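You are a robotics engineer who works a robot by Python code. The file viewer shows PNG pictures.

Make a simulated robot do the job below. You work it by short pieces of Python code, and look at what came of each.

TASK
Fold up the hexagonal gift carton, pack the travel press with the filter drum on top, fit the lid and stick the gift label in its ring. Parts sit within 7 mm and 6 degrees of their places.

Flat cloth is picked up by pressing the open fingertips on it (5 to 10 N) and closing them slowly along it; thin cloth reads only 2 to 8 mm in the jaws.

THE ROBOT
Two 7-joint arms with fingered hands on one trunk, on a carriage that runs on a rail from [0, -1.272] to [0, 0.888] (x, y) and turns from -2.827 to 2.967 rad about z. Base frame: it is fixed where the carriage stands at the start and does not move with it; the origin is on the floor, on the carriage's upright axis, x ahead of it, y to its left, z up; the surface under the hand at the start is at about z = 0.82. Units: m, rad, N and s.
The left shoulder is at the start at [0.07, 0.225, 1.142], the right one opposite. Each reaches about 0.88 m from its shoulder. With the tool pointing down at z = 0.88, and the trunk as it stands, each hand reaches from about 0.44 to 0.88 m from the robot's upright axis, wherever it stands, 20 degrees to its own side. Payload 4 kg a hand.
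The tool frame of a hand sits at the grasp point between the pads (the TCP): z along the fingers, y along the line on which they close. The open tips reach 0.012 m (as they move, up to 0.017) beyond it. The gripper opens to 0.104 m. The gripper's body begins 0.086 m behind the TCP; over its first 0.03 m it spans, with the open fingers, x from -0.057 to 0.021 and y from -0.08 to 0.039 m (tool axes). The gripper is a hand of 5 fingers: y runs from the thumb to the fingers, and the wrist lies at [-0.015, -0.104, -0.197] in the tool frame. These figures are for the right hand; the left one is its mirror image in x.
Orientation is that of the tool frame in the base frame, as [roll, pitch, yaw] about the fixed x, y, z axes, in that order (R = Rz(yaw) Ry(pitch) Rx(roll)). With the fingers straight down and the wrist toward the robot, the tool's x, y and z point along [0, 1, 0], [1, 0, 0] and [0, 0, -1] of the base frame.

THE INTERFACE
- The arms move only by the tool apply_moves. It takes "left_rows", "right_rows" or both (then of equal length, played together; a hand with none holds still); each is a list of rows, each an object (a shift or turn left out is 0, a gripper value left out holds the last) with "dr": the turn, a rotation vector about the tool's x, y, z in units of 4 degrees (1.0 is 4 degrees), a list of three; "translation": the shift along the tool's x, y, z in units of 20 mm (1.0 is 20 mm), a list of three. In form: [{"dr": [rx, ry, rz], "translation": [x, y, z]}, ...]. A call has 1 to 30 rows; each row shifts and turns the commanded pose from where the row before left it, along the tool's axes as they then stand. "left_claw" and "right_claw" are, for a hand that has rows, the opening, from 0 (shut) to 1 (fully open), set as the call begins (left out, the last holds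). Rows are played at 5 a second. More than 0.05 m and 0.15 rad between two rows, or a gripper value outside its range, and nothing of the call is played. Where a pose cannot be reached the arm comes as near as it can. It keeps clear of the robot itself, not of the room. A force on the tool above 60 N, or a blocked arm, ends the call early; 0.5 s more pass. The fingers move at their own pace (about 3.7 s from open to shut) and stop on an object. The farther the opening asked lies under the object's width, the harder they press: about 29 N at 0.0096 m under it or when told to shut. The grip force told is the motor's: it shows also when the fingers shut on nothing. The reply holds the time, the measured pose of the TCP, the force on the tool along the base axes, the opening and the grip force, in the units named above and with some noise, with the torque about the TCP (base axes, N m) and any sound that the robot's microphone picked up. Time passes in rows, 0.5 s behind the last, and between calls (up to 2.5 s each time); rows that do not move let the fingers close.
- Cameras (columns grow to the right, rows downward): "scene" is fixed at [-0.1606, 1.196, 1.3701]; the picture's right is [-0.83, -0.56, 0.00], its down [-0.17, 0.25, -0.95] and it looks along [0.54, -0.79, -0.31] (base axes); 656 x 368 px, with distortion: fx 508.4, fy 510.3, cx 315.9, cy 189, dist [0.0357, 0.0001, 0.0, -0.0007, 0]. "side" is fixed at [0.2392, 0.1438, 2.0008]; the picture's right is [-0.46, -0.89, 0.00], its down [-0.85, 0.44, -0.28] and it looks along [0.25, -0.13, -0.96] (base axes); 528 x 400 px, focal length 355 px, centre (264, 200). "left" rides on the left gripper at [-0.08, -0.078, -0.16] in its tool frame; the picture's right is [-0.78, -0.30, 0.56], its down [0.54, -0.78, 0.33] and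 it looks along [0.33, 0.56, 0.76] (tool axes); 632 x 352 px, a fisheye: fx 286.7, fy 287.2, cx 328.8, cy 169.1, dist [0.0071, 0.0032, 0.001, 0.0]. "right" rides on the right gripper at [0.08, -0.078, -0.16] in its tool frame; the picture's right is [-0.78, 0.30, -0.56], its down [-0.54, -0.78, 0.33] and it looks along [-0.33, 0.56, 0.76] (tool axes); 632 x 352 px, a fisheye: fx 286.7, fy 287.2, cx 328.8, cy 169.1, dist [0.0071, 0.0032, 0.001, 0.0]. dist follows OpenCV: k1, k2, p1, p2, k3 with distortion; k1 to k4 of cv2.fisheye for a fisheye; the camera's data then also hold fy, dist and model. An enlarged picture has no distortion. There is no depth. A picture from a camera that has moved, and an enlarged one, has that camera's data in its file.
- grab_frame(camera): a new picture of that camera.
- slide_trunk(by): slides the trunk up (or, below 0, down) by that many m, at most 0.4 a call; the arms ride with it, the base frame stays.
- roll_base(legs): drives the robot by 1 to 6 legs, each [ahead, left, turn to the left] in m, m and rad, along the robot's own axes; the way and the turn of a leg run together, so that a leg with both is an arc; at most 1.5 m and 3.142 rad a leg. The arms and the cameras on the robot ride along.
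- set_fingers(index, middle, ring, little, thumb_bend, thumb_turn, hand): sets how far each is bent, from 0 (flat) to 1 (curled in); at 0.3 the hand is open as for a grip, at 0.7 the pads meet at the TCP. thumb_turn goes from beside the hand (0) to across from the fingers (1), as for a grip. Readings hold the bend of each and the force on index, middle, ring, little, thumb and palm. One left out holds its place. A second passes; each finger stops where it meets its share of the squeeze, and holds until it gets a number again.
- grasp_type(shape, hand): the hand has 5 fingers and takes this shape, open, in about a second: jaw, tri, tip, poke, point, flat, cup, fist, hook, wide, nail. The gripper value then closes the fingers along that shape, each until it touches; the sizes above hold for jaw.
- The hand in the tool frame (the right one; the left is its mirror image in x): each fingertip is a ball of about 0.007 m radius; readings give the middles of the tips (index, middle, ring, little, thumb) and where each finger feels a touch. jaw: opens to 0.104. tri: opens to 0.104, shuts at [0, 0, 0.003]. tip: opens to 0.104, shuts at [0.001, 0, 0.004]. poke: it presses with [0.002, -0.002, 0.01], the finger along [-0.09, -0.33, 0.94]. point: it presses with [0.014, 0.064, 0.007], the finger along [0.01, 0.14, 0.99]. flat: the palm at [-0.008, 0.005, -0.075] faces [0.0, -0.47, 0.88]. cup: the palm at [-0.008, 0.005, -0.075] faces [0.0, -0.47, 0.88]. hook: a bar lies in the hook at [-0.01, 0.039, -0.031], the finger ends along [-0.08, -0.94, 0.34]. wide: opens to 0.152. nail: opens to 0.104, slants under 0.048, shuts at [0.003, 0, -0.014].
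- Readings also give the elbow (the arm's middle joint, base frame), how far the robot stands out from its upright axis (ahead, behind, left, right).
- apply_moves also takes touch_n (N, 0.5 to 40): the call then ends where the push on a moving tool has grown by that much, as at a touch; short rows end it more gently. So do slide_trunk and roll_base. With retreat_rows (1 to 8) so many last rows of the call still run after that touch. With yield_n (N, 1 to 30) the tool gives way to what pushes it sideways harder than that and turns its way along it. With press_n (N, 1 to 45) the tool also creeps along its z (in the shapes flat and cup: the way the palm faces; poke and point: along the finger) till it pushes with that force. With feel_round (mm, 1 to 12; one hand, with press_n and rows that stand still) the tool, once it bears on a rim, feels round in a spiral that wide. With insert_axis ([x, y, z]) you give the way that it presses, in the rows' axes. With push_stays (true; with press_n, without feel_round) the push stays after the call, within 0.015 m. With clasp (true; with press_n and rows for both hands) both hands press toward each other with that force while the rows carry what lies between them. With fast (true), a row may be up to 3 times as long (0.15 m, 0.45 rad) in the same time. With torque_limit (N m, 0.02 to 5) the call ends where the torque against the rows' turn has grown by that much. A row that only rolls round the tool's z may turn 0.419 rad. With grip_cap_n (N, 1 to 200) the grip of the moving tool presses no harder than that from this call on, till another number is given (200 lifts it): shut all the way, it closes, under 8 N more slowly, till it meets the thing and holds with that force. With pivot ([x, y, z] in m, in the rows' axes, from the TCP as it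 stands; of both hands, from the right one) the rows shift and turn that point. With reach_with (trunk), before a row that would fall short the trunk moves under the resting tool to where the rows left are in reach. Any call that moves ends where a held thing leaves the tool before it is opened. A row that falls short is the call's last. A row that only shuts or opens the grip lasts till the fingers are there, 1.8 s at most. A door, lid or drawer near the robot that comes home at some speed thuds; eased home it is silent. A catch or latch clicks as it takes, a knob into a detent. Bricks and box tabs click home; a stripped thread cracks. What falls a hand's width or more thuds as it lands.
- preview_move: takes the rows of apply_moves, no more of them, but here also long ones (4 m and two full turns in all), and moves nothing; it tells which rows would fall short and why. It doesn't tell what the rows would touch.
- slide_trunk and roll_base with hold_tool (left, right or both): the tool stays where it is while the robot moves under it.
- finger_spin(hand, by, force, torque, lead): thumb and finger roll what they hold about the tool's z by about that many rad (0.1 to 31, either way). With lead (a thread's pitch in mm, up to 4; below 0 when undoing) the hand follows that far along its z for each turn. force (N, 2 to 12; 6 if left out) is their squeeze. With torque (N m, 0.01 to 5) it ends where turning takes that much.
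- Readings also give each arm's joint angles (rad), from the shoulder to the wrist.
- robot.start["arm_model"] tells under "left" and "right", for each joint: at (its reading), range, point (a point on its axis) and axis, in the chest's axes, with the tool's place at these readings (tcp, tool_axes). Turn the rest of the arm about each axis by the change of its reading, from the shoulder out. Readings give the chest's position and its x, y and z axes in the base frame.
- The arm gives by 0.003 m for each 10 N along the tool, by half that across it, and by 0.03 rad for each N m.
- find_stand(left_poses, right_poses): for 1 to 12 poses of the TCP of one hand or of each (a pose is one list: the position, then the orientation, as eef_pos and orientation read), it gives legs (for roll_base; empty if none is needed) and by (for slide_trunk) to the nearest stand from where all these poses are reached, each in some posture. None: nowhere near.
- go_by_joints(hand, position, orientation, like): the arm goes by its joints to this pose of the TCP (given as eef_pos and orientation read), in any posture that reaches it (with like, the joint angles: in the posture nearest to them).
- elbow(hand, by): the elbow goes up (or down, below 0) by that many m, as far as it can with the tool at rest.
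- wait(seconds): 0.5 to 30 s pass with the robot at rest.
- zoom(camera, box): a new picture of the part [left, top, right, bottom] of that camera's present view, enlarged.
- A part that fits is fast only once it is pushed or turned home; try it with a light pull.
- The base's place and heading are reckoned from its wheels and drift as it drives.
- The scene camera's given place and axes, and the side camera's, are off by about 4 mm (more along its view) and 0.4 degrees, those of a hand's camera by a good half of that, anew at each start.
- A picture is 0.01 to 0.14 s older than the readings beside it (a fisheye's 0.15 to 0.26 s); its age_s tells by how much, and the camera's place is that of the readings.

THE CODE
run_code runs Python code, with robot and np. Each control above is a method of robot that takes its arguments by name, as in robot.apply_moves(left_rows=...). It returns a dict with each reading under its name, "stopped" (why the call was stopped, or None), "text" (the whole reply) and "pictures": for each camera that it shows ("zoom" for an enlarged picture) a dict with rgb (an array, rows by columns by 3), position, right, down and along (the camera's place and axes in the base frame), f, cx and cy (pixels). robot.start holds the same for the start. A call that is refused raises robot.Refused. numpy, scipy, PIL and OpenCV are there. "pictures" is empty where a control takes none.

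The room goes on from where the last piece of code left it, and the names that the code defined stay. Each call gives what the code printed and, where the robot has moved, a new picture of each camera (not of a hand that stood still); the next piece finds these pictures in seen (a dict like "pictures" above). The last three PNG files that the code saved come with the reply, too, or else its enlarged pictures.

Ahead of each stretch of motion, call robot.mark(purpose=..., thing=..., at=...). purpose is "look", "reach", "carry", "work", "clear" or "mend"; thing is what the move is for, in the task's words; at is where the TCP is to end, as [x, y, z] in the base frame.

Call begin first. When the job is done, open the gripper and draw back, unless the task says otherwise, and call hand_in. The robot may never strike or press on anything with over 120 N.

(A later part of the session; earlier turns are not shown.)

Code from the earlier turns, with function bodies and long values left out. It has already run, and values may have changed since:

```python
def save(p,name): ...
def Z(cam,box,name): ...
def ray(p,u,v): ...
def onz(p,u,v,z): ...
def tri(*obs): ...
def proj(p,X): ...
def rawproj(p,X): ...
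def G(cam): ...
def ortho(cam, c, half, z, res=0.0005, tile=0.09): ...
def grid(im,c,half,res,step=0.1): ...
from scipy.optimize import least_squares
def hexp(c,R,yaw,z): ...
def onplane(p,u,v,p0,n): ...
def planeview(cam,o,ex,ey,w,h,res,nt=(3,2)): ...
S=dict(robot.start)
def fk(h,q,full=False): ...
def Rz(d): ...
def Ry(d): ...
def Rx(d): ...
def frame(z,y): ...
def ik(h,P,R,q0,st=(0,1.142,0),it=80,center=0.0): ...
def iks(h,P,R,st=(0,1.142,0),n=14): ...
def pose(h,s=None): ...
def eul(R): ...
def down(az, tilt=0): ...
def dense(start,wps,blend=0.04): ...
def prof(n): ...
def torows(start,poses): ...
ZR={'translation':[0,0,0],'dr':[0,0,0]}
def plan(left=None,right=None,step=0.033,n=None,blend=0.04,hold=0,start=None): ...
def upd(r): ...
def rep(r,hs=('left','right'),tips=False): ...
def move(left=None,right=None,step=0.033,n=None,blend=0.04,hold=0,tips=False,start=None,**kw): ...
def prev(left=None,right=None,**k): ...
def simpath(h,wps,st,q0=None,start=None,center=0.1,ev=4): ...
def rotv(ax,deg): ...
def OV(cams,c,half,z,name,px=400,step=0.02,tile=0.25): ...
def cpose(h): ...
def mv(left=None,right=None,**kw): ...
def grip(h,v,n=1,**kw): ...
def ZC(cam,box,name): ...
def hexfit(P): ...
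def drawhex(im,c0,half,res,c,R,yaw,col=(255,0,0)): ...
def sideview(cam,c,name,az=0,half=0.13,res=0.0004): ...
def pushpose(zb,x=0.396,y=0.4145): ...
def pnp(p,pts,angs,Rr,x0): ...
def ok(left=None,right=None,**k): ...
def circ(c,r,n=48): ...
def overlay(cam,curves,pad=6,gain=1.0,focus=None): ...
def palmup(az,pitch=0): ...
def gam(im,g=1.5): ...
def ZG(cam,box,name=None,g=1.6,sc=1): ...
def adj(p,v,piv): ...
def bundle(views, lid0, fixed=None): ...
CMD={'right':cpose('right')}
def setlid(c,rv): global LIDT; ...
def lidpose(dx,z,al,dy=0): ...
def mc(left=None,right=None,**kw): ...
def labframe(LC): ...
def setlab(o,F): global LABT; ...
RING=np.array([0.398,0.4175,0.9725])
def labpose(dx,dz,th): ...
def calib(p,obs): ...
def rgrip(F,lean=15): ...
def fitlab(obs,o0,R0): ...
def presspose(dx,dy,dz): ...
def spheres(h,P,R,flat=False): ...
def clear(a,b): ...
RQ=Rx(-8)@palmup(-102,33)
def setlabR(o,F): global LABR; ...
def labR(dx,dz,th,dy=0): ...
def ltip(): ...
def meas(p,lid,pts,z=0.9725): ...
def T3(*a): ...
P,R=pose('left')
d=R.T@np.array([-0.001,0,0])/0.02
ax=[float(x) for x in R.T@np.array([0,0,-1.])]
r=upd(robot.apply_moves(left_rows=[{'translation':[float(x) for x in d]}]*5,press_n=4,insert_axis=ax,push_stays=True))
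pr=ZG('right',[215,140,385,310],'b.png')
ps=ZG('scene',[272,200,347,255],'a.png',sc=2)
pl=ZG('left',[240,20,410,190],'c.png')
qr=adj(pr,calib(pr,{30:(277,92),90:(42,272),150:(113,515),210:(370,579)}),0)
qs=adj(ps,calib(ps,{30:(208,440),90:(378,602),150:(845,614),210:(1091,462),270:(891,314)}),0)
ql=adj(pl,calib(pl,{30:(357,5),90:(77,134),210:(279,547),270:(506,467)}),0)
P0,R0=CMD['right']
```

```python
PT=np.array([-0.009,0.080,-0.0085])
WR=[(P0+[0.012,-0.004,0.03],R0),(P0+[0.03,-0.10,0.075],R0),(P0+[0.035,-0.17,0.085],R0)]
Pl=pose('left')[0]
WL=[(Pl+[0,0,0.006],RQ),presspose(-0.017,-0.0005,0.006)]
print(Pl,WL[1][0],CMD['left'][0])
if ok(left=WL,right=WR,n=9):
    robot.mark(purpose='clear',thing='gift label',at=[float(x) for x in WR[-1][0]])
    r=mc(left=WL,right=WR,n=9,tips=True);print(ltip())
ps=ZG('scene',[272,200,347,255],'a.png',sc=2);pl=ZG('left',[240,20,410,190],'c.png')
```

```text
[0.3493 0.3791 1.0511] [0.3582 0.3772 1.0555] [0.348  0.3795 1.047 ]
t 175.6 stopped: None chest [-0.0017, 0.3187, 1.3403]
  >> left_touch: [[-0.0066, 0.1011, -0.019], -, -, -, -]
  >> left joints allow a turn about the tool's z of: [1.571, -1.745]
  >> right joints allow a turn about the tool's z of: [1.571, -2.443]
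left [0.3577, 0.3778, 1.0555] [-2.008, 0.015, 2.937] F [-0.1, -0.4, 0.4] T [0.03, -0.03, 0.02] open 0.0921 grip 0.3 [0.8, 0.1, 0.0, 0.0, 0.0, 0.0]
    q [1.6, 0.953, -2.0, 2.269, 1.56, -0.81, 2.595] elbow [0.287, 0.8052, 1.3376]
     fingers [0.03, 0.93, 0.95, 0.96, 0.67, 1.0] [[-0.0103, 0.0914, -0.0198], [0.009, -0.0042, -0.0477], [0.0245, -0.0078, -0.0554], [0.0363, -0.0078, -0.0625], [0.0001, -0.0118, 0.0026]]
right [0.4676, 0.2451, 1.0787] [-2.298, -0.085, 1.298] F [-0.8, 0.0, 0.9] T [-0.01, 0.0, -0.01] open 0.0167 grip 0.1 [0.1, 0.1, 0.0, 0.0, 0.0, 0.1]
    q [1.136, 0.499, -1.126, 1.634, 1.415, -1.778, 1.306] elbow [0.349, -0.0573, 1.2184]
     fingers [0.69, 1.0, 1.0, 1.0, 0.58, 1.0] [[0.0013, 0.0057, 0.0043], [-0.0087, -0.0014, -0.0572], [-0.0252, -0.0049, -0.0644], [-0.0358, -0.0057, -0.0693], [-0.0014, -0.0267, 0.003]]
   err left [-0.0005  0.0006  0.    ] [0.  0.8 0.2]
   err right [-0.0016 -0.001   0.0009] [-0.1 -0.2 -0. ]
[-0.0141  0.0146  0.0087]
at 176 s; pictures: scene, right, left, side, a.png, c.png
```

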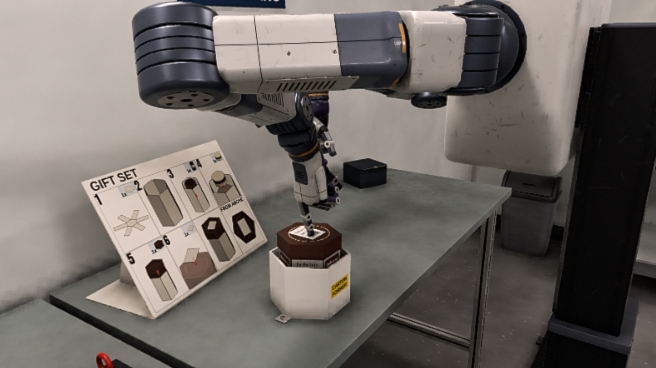

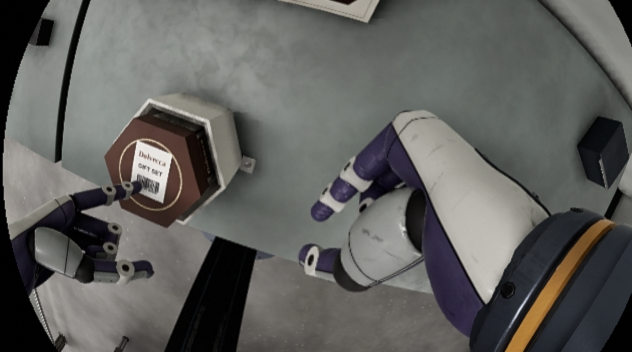

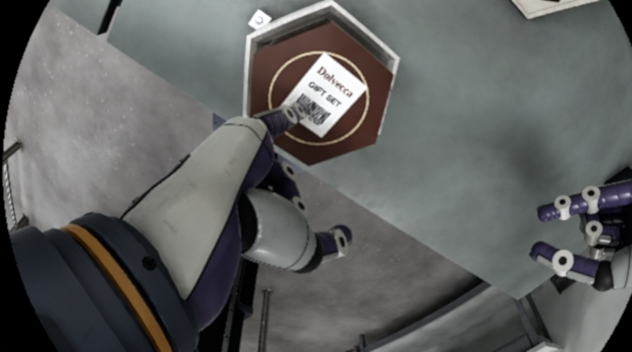

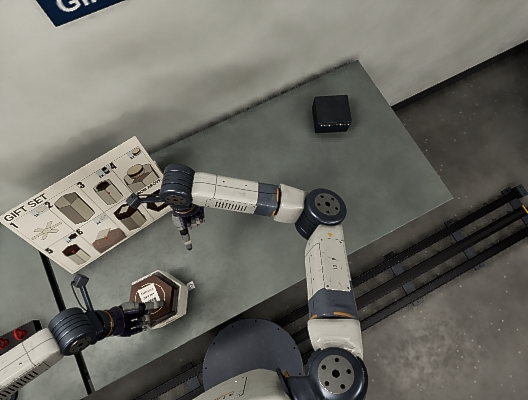

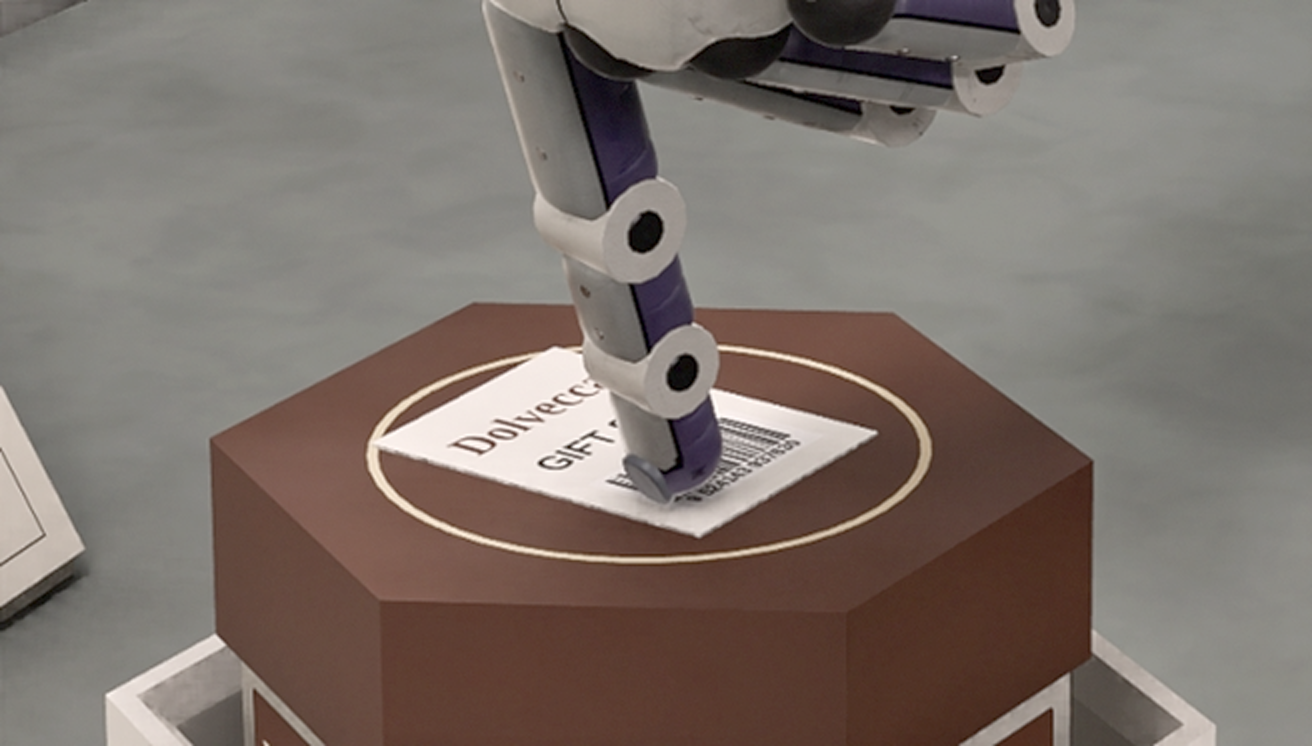

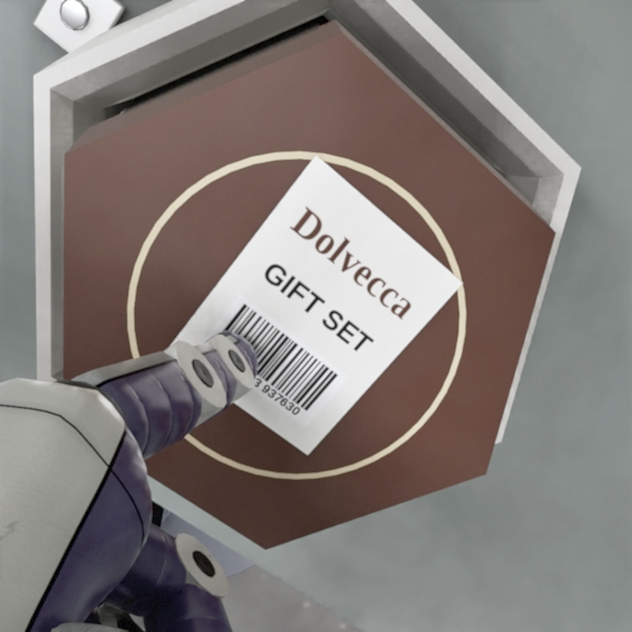

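```python
def rub(pts,F=4,step=0.006,lead=2):
    P,R=CMD['left'];cur=ltip()[:2];rows=[ZR]*lead
    robot.mark(purpose='work',thing='gift label',at=[float(x) for x in pose('left')[0]+np.r_[np.array(pts[-1])-cur,0]])
    for p in pts:
        d=np.r_[np.array(p)-cur,0];n=max(1,int(np.ceil(np.linalg.norm(d)/step)))
        rows+=[{'translation':[float(x) for x in R.T@d/n/0.02]}]*n;cur=np.array(p)
    r=upd(robot.apply_moves(left_rows=rows,press_n=F,insert_axis=[float(x) for x in R.T@np.array([0,0,-1.])]));rep(r,['left'],True)
    CMD['left']=cpose('left');print(len(rows),ltip())
rub([(0.028,0.0145)],lead=3)
ps=ZG('scene',[272,200,347,255],'a.png');pl=ZG('left',[220,30,410,220],'c.png');pr=ZG('right',[90,100,230,240],'b.png')
```

```text
t 178.3 stopped: None chest [-0.0018, 0.3187, 1.3402]
  >> left_touch: [[-0.0081, 0.1027, -0.0225], -, -, -, -]
  >> left joints allow a turn about the tool's z of: [6.283, -1.571]
left [0.3999, 0.3761, 1.0561] [-2.015, 0.012, 2.935] F [0.1, -0.2, 4.8] T [0.2, 0.03, 0.06] open 0.0955 grip 1.7 [3.5, 0.0, 0.0, 0.0, 0.0, 0.1]
    q [1.59, 0.904, -1.951, 2.129, 1.677, -0.845, 2.473] elbow [0.3007, 0.7979, 1.3345]
     fingers [0.02, 0.93, 0.95, 0.96, 0.66, 1.0] [[-0.0107, 0.0946, -0.0227], [0.009, -0.0042, -0.0477], [0.0245, -0.0078, -0.0554], [0.0363, -0.0078, -0.0625], [0.0001, -0.0118, 0.0026]]
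11 [0.0293 0.0173 0.0081]
at 178 s; pictures: scene, left, side, a.png, c.png, b.png
```

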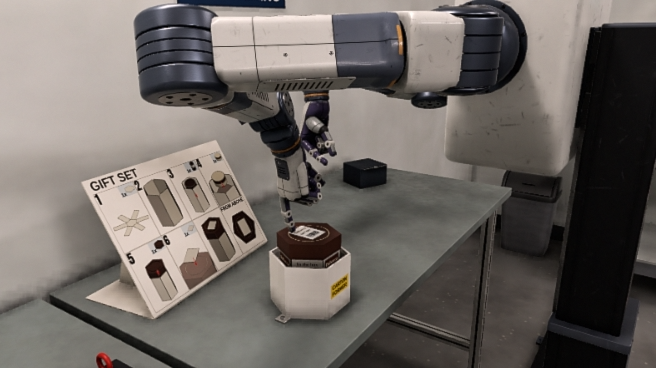

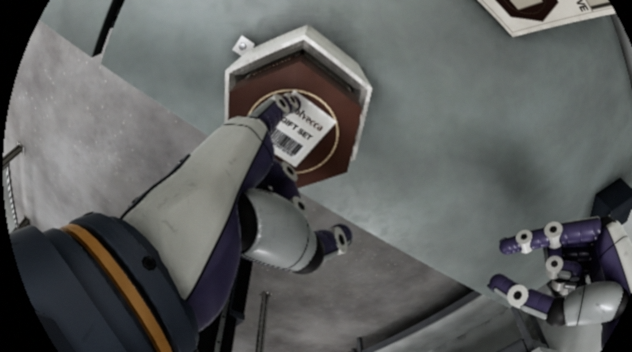

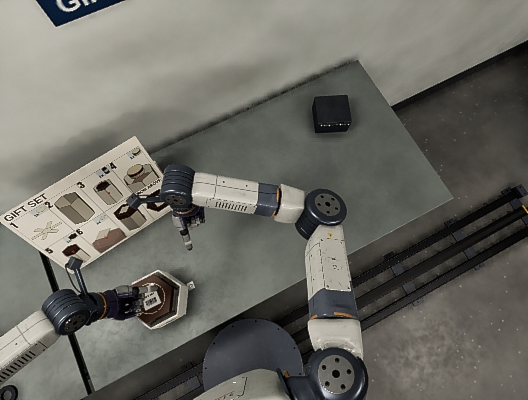

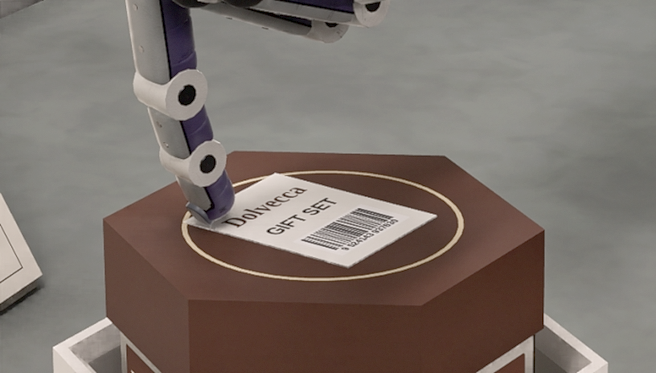

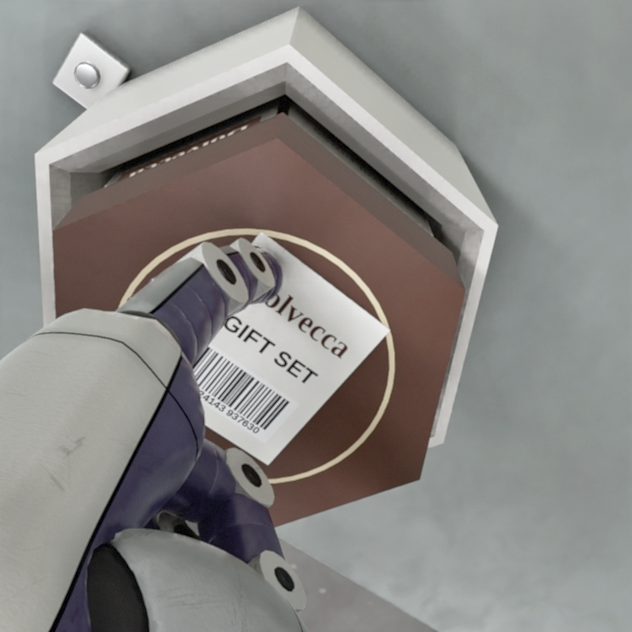

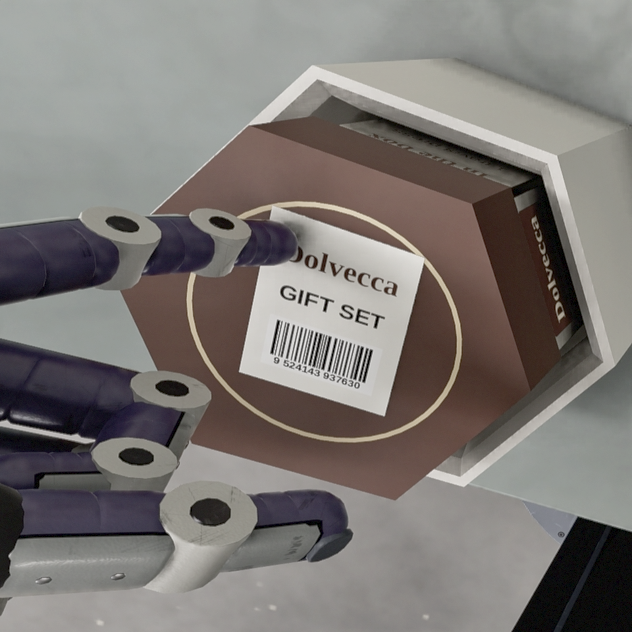

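```python
PT=np.array(S['left_fingertips'][0])
pts=[(0.028,-0.001),(-0.019,-0.001),(-0.019,-0.016),(0.029,-0.016)]
if ok(left=[presspose(x,y,0) for x,y in pts],n=20):
    rub(pts,F=5,lead=0)
ps=ZG('scene',[272,200,347,255],'a.png');pl=ZG('left',[220,30,410,220],'c.png');pr=ZG('right',[90,100,230,240],'b.png')
```

```text
t 183.5 stopped: None chest [-0.0021, 0.3187, 1.3403]
  >> left_touch: [[-0.0274, 0.1029, -0.0359], -, -, -, -]
  >> left joints allow a turn about the tool's z of: [6.283, -1.571]
left [0.4011, 0.3448, 1.0501] [-2.009, 0.015, 2.935] F [-1.0, -0.6, 1.2] T [0.1, -0.02, 0.05] open 0.1047 grip 0.7 [1.7, 0.0, 0.0, 0.0, 0.0, 0.0]
    q [1.541, 0.808, -1.913, 2.103, 1.616, -0.836, 2.574] elbow [0.323, 0.7704, 1.3263]
     fingers [0.0, 0.93, 0.95, 0.96, 0.38, 1.0] [[-0.029, 0.0957, -0.0401], [0.009, -0.0042, -0.0477], [0.0245, -0.0078, -0.0554], [0.0363, -0.0078, -0.0625], [0.0001, -0.0118, 0.0026]]
23 [ 0.0518 -0.0024  0.0084]
at 183 s; pictures: scene, left, side, a.png, c.png, b.png
```

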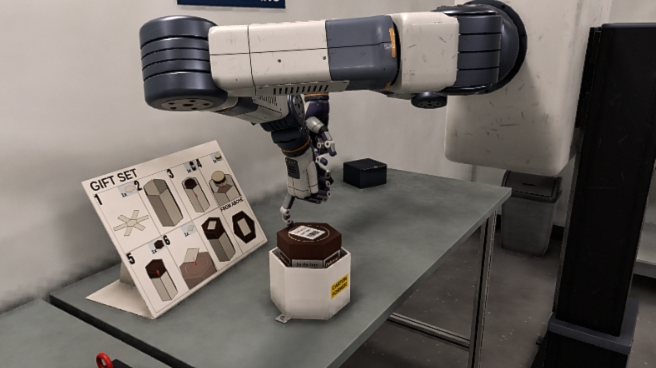

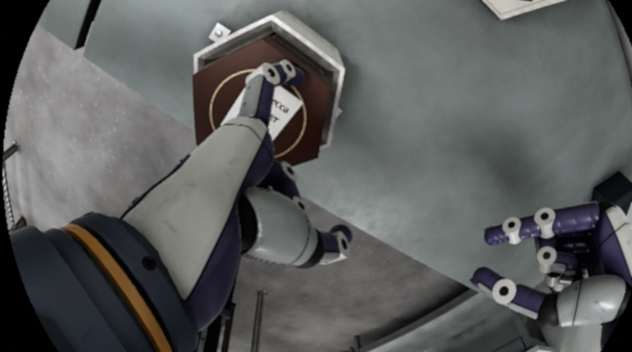

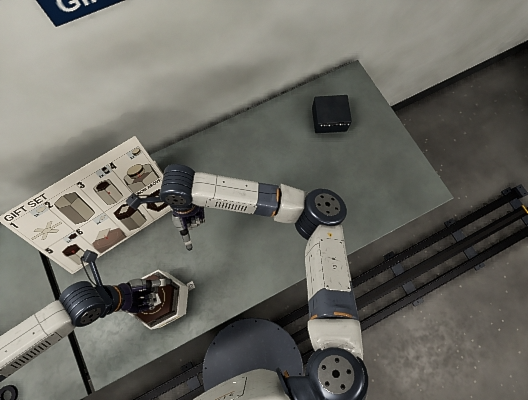

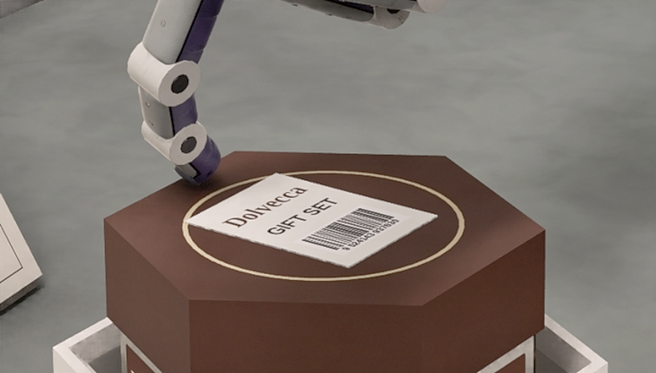

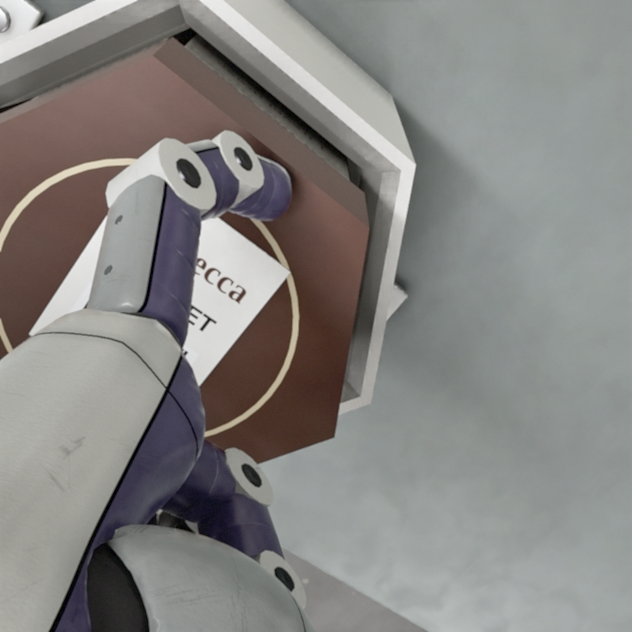

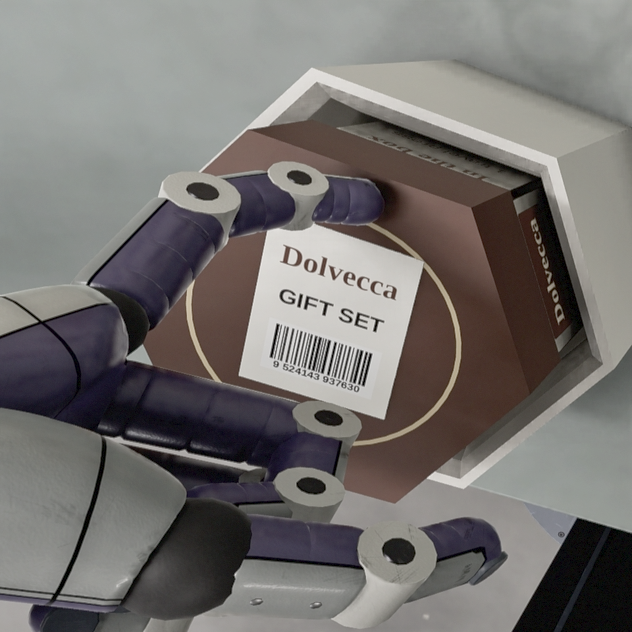

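```python
PT=np.array([-0.011,0.0935,-0.021])
Pl=pose('left')[0]
WL=[(Pl+[-0.003,0.003,0.018],RQ),presspose(-0.005,0,0.014),presspose(-0.018,-0.0005,0.005)]
if ok(left=WL,n=7):
    robot.mark(purpose='reach',thing='gift label',at=[float(x) for x in WL[-1][0]])
    r=mc(left=WL,n=7,tips=True);print(ltip())
ps=ZG('scene',[272,200,347,255],'a.png');pr=ZG('right',[90,100,230,240],'b.png')
```

```text
t 185.4 stopped: None chest [-0.0017, 0.3188, 1.3403]
  >> left joints allow a turn about the tool's z of: [1.745, -1.571]
left [0.3506, 0.36, 1.0619] [-2.009, 0.026, 2.937] F [-0.6, -0.4, 0.7] T [0.04, 0.01, -0.01] open 0.1027 grip 0.0 [0.0, 0.0, 0.0, 0.0, 0.0, 0.1]
    q [1.55, 0.918, -1.929, 2.3, 1.489, -0.841, 2.7] elbow [0.2958, 0.798, 1.327]
     fingers [0.0, 0.93, 0.95, 0.96, 0.38, 1.0] [[-0.0298, 0.0926, -0.0391], [0.009, -0.0042, -0.0477], [0.0245, -0.0078, -0.0554], [0.0363, -0.0078, -0.0625], [0.0001, -0.0118, 0.0026]]
   err left [-0.0009 -0.001   0.0006] [-0.   0.2  0.2]
[0.0022 0.0104 0.0229]
at 185 s; pictures: scene, left, side, a.png, b.png
```

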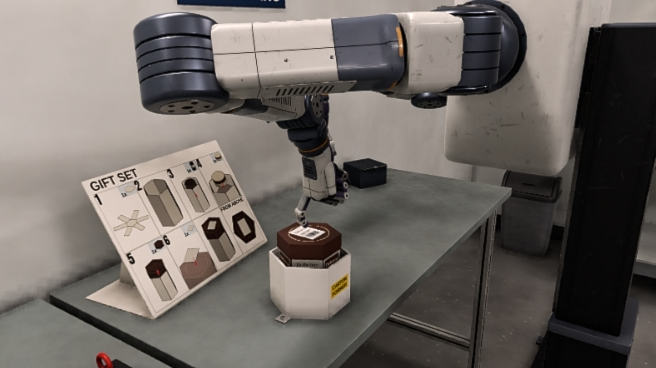

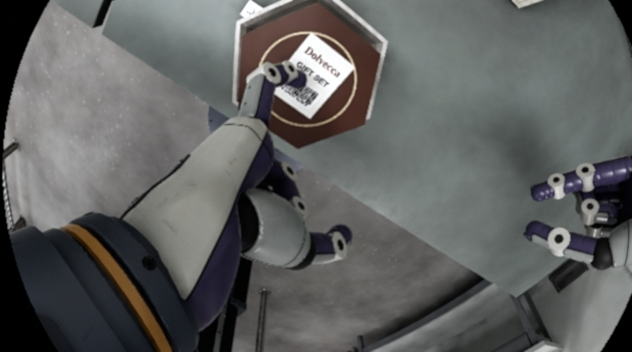

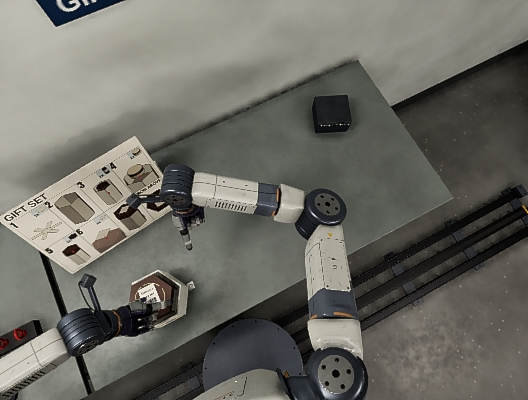

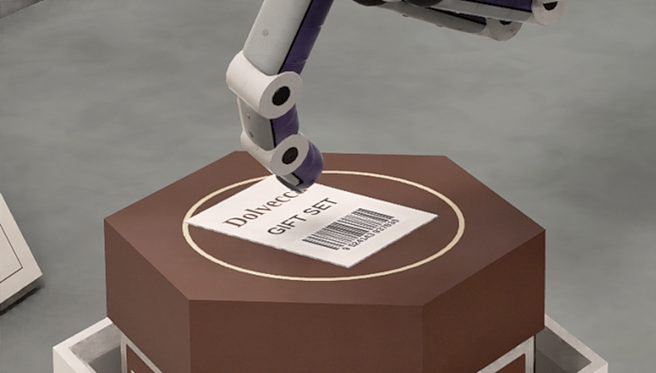

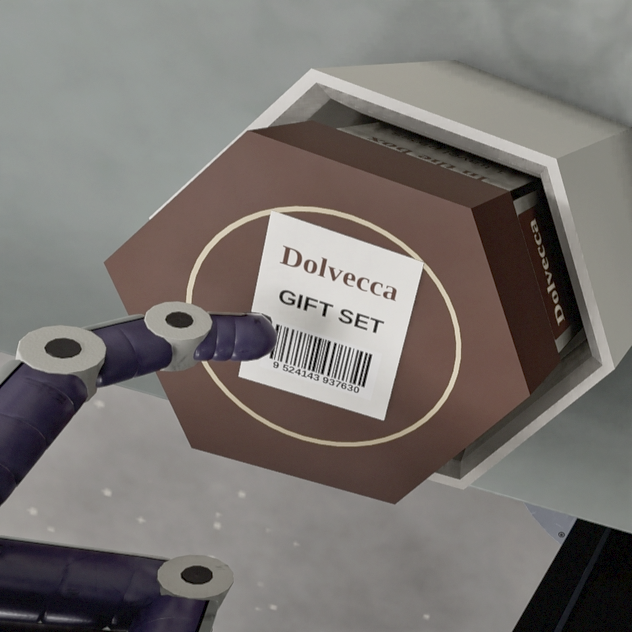

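```python
robot.mark(purpose='mend',thing='gift label',at=[float(x) for x in CMD['left'][0]])
r=upd(robot.set_fingers(index=0.07,hand='left'));rep(r,['left'],True);print(ltip())
ps=ZG('scene',[272,200,347,255],'a.png');pr=ZG('right',[90,100,230,240],'b.png')
```

```text
t 186.6 stopped: None chest [-0.0016, 0.3188, 1.3403]
  >> left_mean force: [0.13, 0.12, 0.05]
  >> right_mean force: [0.22, -0.21, -0.14]
left [0.3506, 0.3599, 1.0619] [-2.008, 0.026, 2.934] F [0.1, -0.1, -0.4] T [0.04, 0.0, -0.01] open 0.0924 grip 0.1 [0.0, 0.1, 0.0, 0.1, 0.0, 0.1]
    q [1.55, 0.916, -1.929, 2.299, 1.491, -0.843, 2.698] elbow [0.2957, 0.7997, 1.3294]
     fingers [0.05, 0.93, 0.95, 0.96, 0.67, 1.0] [[-0.0097, 0.0911, -0.0245], [0.009, -0.0042, -0.0477], [0.0245, -0.0078, -0.0554], [0.0363, -0.0078, -0.0625], [0.0001, -0.0118, 0.0026]]
[-0.0201  0.0007  0.0175]
at 187 s; pictures: scene, left, side, a.png, b.png
```

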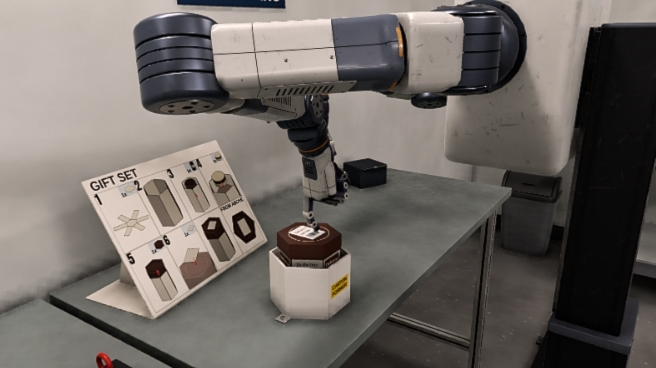

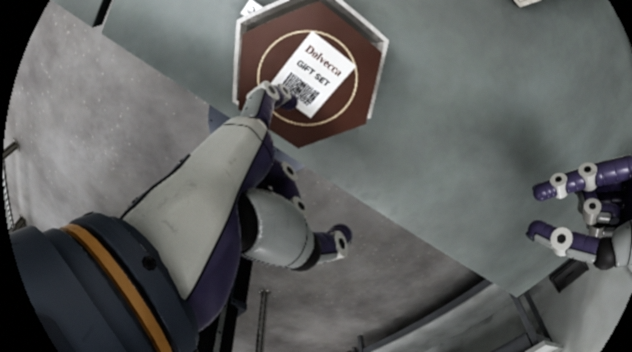

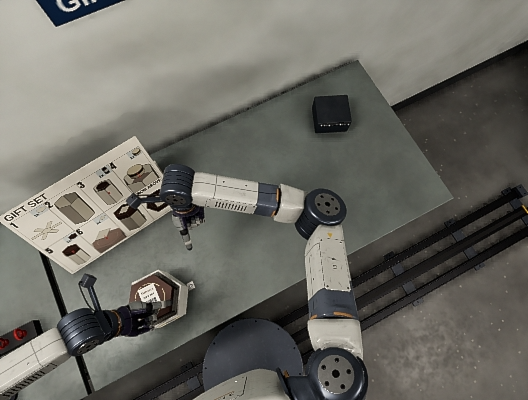

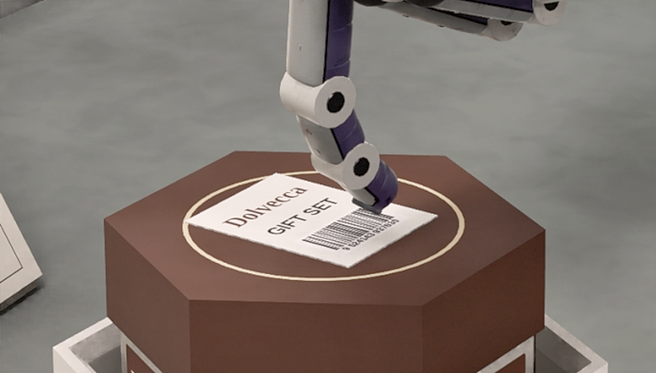

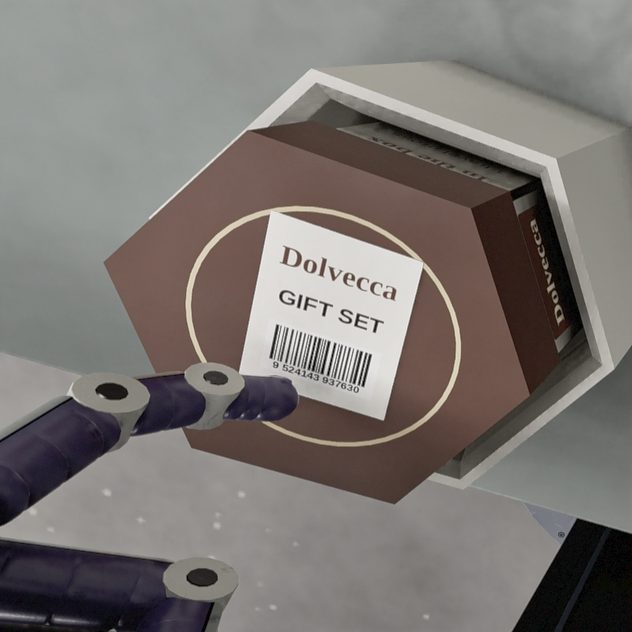

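```python
rub([(0.029,-0.001)],F=4,lead=5)
ps=ZG('scene',[272,200,347,255],'a.png');pr=ZG('right',[90,100,230,240],'b.png')
```

```text
t 190.0 stopped: None chest [-0.002, 0.3183, 1.3403]
  >> left_touch: [[-0.0035, 0.0957, -0.0149], -, -, -, -]
  >> left joints allow a turn about the tool's z of: [6.283, -1.571]
left [0.4003, 0.3577, 1.0528] [-2.012, 0.032, 2.936] F [-0.1, -1.5, 5.4] T [0.17, -0.05, -0.01] open 0.088 grip 3.0 [6.0, 0.0, 0.1, 0.1, 0.0, 0.0]
    q [1.525, 0.862, -1.888, 2.128, 1.6, -0.855, 2.548] elbow [0.3095, 0.7853, 1.3247]
     fingers [0.08, 0.93, 0.95, 0.96, 0.67, 1.0] [[-0.008, 0.0891, -0.0169], [0.009, -0.0042, -0.0477], [0.0245, -0.0078, -0.0554], [0.0363, -0.0078, -0.0625], [0.0001, -0.0118, 0.0026]]
14 [ 0.0268 -0.0085  0.0072]
at 190 s; pictures: scene, left, side, a.png, b.png
```

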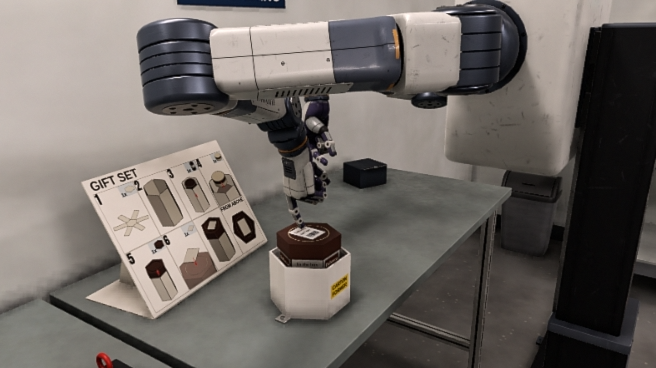

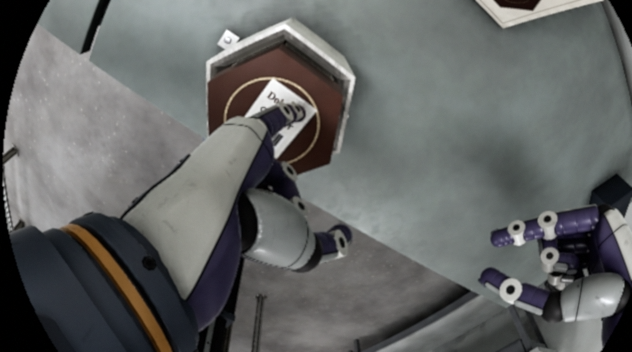

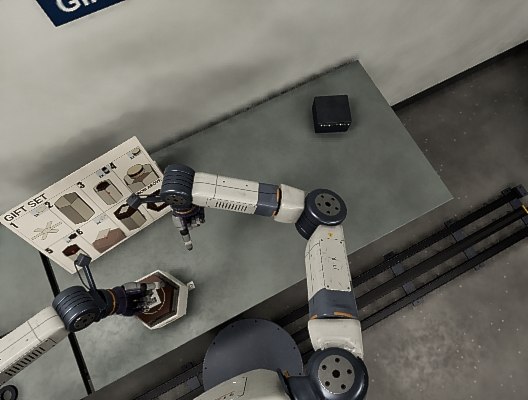

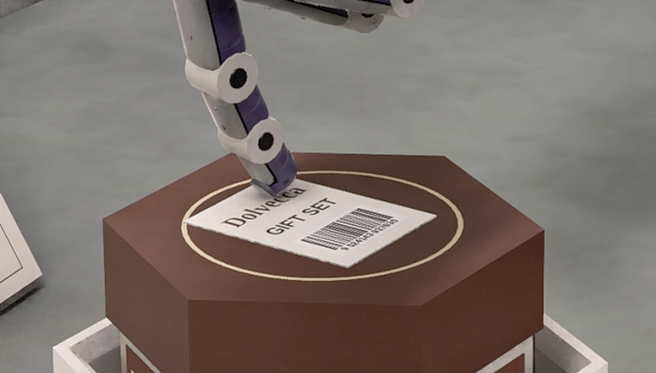

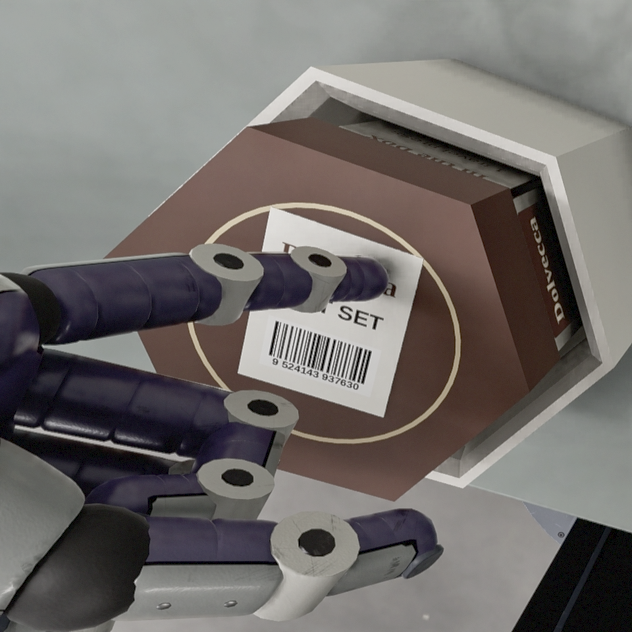

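```python
PT=np.array([-0.009,0.0891,-0.0169])
Pl=pose('left')[0]
WL=[(Pl+[-0.004,-0.001,0.008],RQ),presspose(-0.012,-0.015,0.006),presspose(-0.018,-0.016,0.001)]
if ok(left=WL,n=6):
    robot.mark(purpose='reach',thing='gift label',at=[float(x) for x in WL[-1][0]])
    r=mc(left=WL,n=6,tips=True);print(ltip())
    if np.linalg.norm(ltip()[:2]-[-0.018,-0.016])<0.005:
        rub([(0.030,-0.016)],F=4,lead=3)
ps=ZG('scene',[272,200,347,255],'a.png');pr=ZG('right',[90,100,230,240],'b.png')
```

```text
t 191.6 stopped: None chest [-0.0015, 0.3187, 1.3403]
  >> left joints allow a turn about the tool's z of: [1.745, -1.571]
left [0.3554, 0.3514, 1.0569] [-2.008, 0.025, 2.937] F [-0.3, 0.7, -0.3] T [0.01, 0.02, 0.01] open 0.088 grip 0.0 [0.0, 0.1, 0.0, 0.1, 0.1, 0.0]
    q [1.513, 0.881, -1.901, 2.269, 1.473, -0.848, 2.714] elbow [0.3045, 0.7876, 1.3216]
     fingers [0.08, 0.93, 0.95, 0.96, 0.67, 1.0] [[-0.0106, 0.088, -0.0156], [0.009, -0.0042, -0.0477], [0.0245, -0.0078, -0.0554], [0.0363, -0.0078, -0.0625], [0.0001, -0.0118, 0.0026]]
   err left [0.0007 0.0009 0.0017] [-0.1  0.2  0.2]
[-0.0165 -0.0171  0.0116]
t 194.4 stopped: None chest [0.0002, 0.3158, 1.3398]
  >> left_touch: [[-0.0109, 0.097, -0.0158], -, -, -, -]
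  >> left joints allow a turn about the tool's z of: [6.283, -1.571]
left [0.4028, 0.3512, 1.0535] [-2.012, 0.024, 2.938] F [-0.6, 0.4, 4.0] T [0.22, 0.04, 0.06] open 0.0884 grip 2.3 [3.6, 0.1, 0.1, 0.1, 0.0, 0.1]
    q [1.504, 0.843, -1.859, 2.114, 1.599, -0.873, 2.562] elbow [0.3138, 0.7816, 1.3172]
     fingers [0.06, 0.93, 0.95, 0.96, 0.67, 1.0] [[-0.0146, 0.088, -0.0157], [0.009, -0.0042, -0.0477], [0.0245, -0.0078, -0.0554], [0.0363, -0.0078, -0.0625], [0.0001, -0.0118, 0.0026]]
11 [ 0.0348 -0.0177  0.0085]
at 194 s; pictures: scene, left, side, a.png, b.png
```

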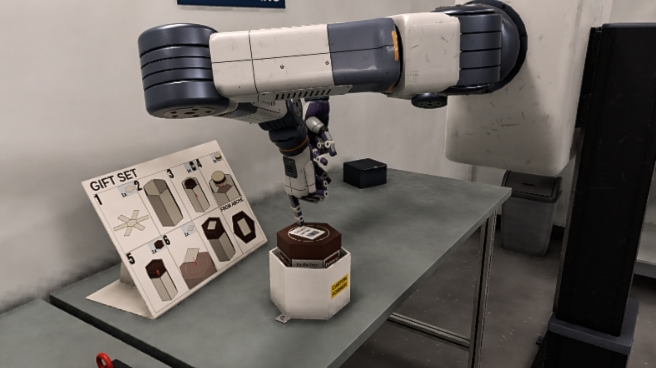

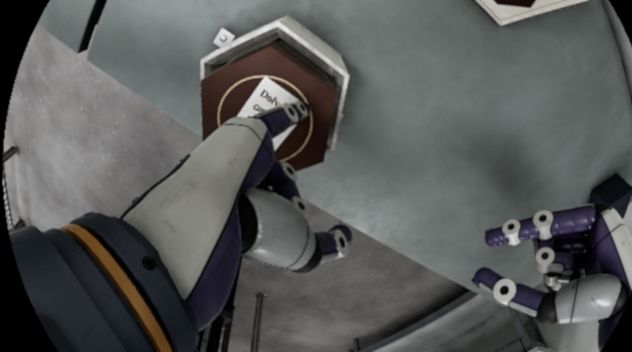

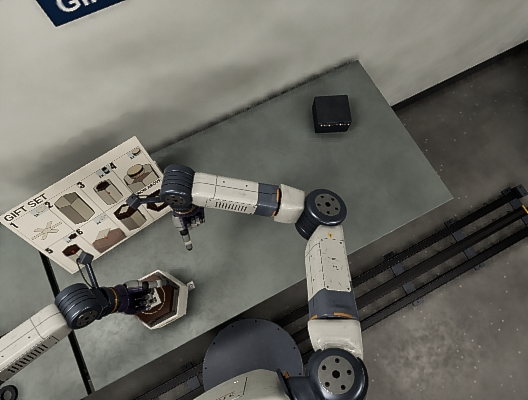

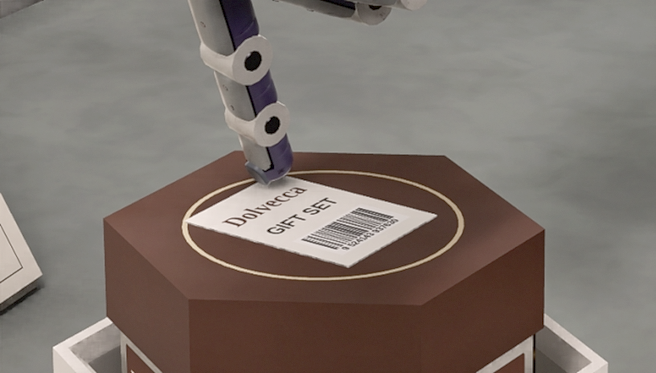

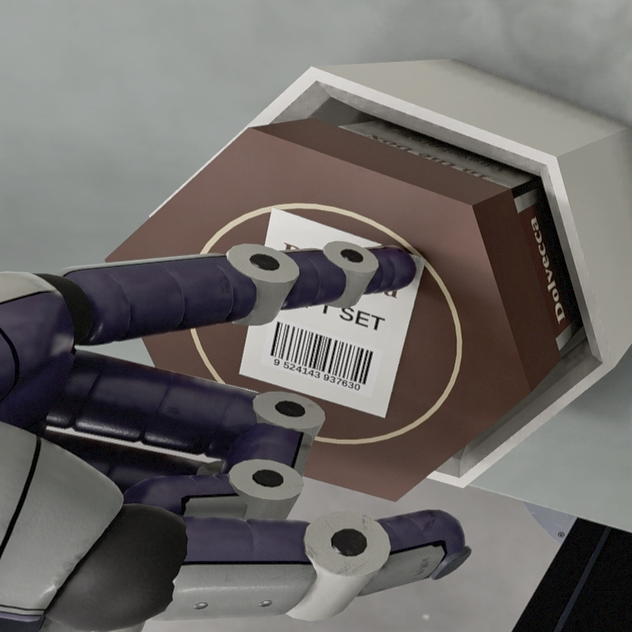

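```python
PT=np.array([-0.012,0.088,-0.0157])
Pl=pose('left')[0]
WL=[(Pl+[-0.004,0.002,0.008],RQ),presspose(-0.012,0.001,0.006),presspose(-0.019,0.003,0.000)]
if ok(left=WL,n=6):
    robot.mark(purpose='reach',thing='gift label',at=[float(x) for x in WL[-1][0]])
    r=mc(left=WL,n=6,tips=True);print(ltip())
    if np.linalg.norm(ltip()[:2]-[-0.018,0.003])<0.006:
        rub([(0.029,0.003)],F=4,lead=3)
ps=ZG('scene',[272,200,347,255],'a.png');pr=ZG('right',[90,100,230,240],'b.png')
```

```text
t 196.1 stopped: None chest [0.0004, 0.3166, 1.3411]
  >> left_touch: [[-0.0176, 0.0994, -0.0184], -, -, -, -]
  >> left joints allow a turn about the tool's z of: [6.283, -1.745]
left [0.3508, 0.372, 1.0538] [-2.008, 0.031, 2.932] F [-0.9, 0.3, 0.9] T [0.09, -0.06, 0.03] open 0.0908 grip 0.1 [1.5, 0.0, 0.0, 0.0, 0.0, 0.0]
    q [1.487, 0.965, -1.885, 2.295, 1.478, -0.866, 2.642] elbow [0.2793, 0.8072, 1.3189]
     fingers [0.04, 0.93, 0.95, 0.96, 0.67, 1.0] [[-0.0203, 0.0898, -0.0182], [0.009, -0.0042, -0.0477], [0.0245, -0.0078, -0.0554], [0.0363, -0.0078, -0.0625], [0.0001, -0.0118, 0.0026]]
   err left [-0.0003  0.0003  0.0002] [-0.1 -0.1 -0.1]
[-0.0103  0.0043  0.0083]
at 196 s; pictures: scene, left, side, a.png, b.png
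```

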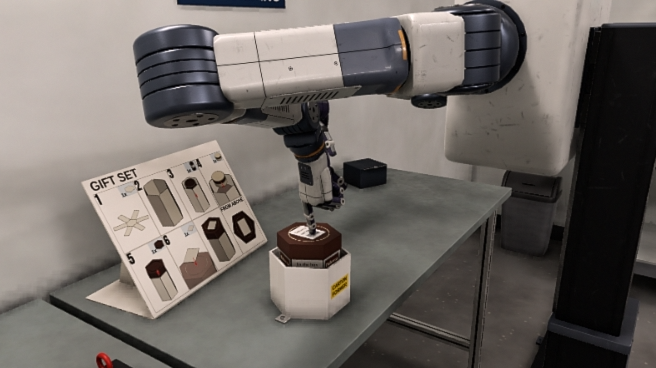

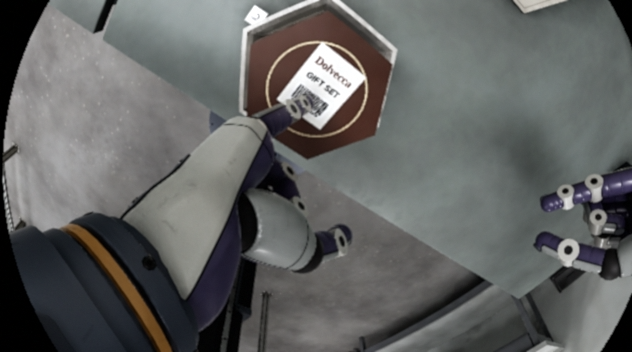

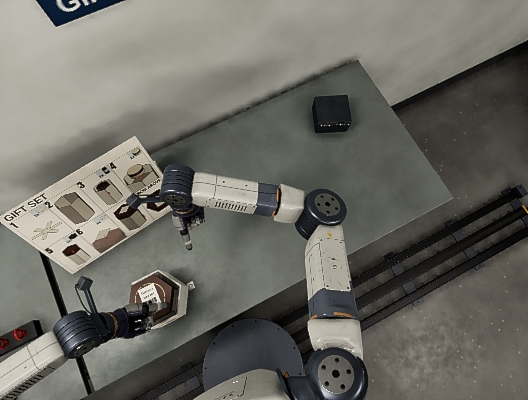

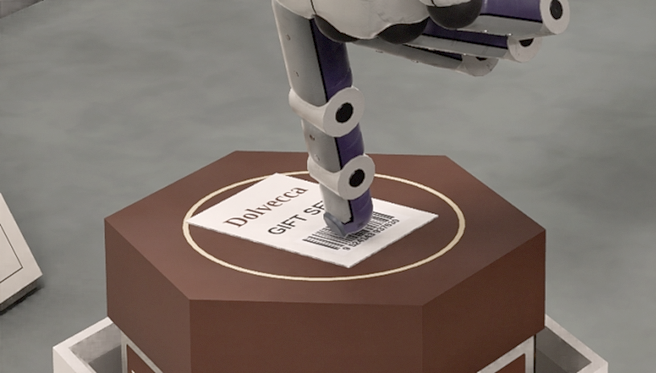

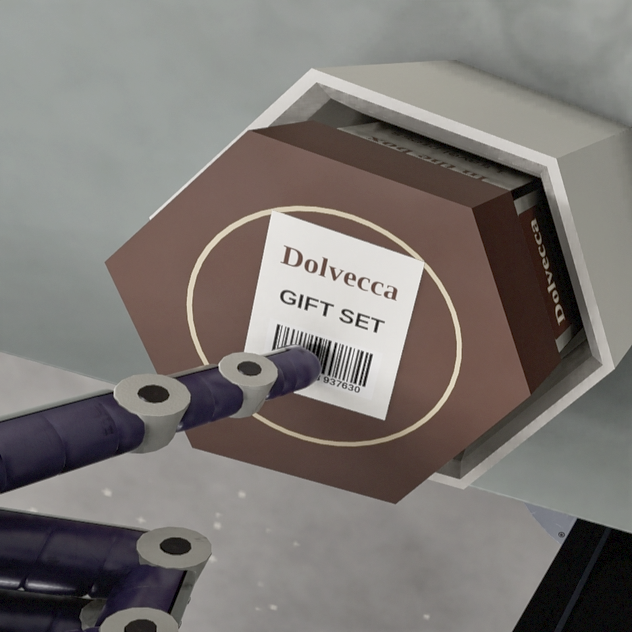

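```python
rub([(0.033,0.003)],F=4,lead=2)
ps=ZG('scene',[272,200,347,255],'a.png');pr=ZG('right',[90,100,230,240],'b.png')
```

```text
t 198.6 stopped: None chest [0.0001, 0.3164, 1.3411]
  >> left_touch: [[-0.0227, 0.0969, -0.0156], -, -, -, -]
  >> left joints allow a turn about the tool's z of: [6.283, -1.745]
left [0.3935, 0.3704, 1.0534] [-2.012, 0.029, 2.933] F [0.0, -0.5, 3.0] T [0.15, -0.02, 0.09] open 0.0905 grip 1.2 [2.7, 0.1, 0.0, 0.1, 0.0, 0.1]
    q [1.485, 0.915, -1.845, 2.152, 1.592, -0.888, 2.522] elbow [0.2965, 0.795, 1.3164]
     fingers [0.06, 0.93, 0.95, 0.96, 0.67, 1.0] [[-0.0244, 0.088, -0.0171], [0.009, -0.0042, -0.0477], [0.0245, -0.0078, -0.0554], [0.0363, -0.0078, -0.0625], [0.0001, -0.0118, 0.0026]]
10 [0.0359 0.0005 0.0094]
at 199 s; pictures: scene, left, side, a.png, b.png
```

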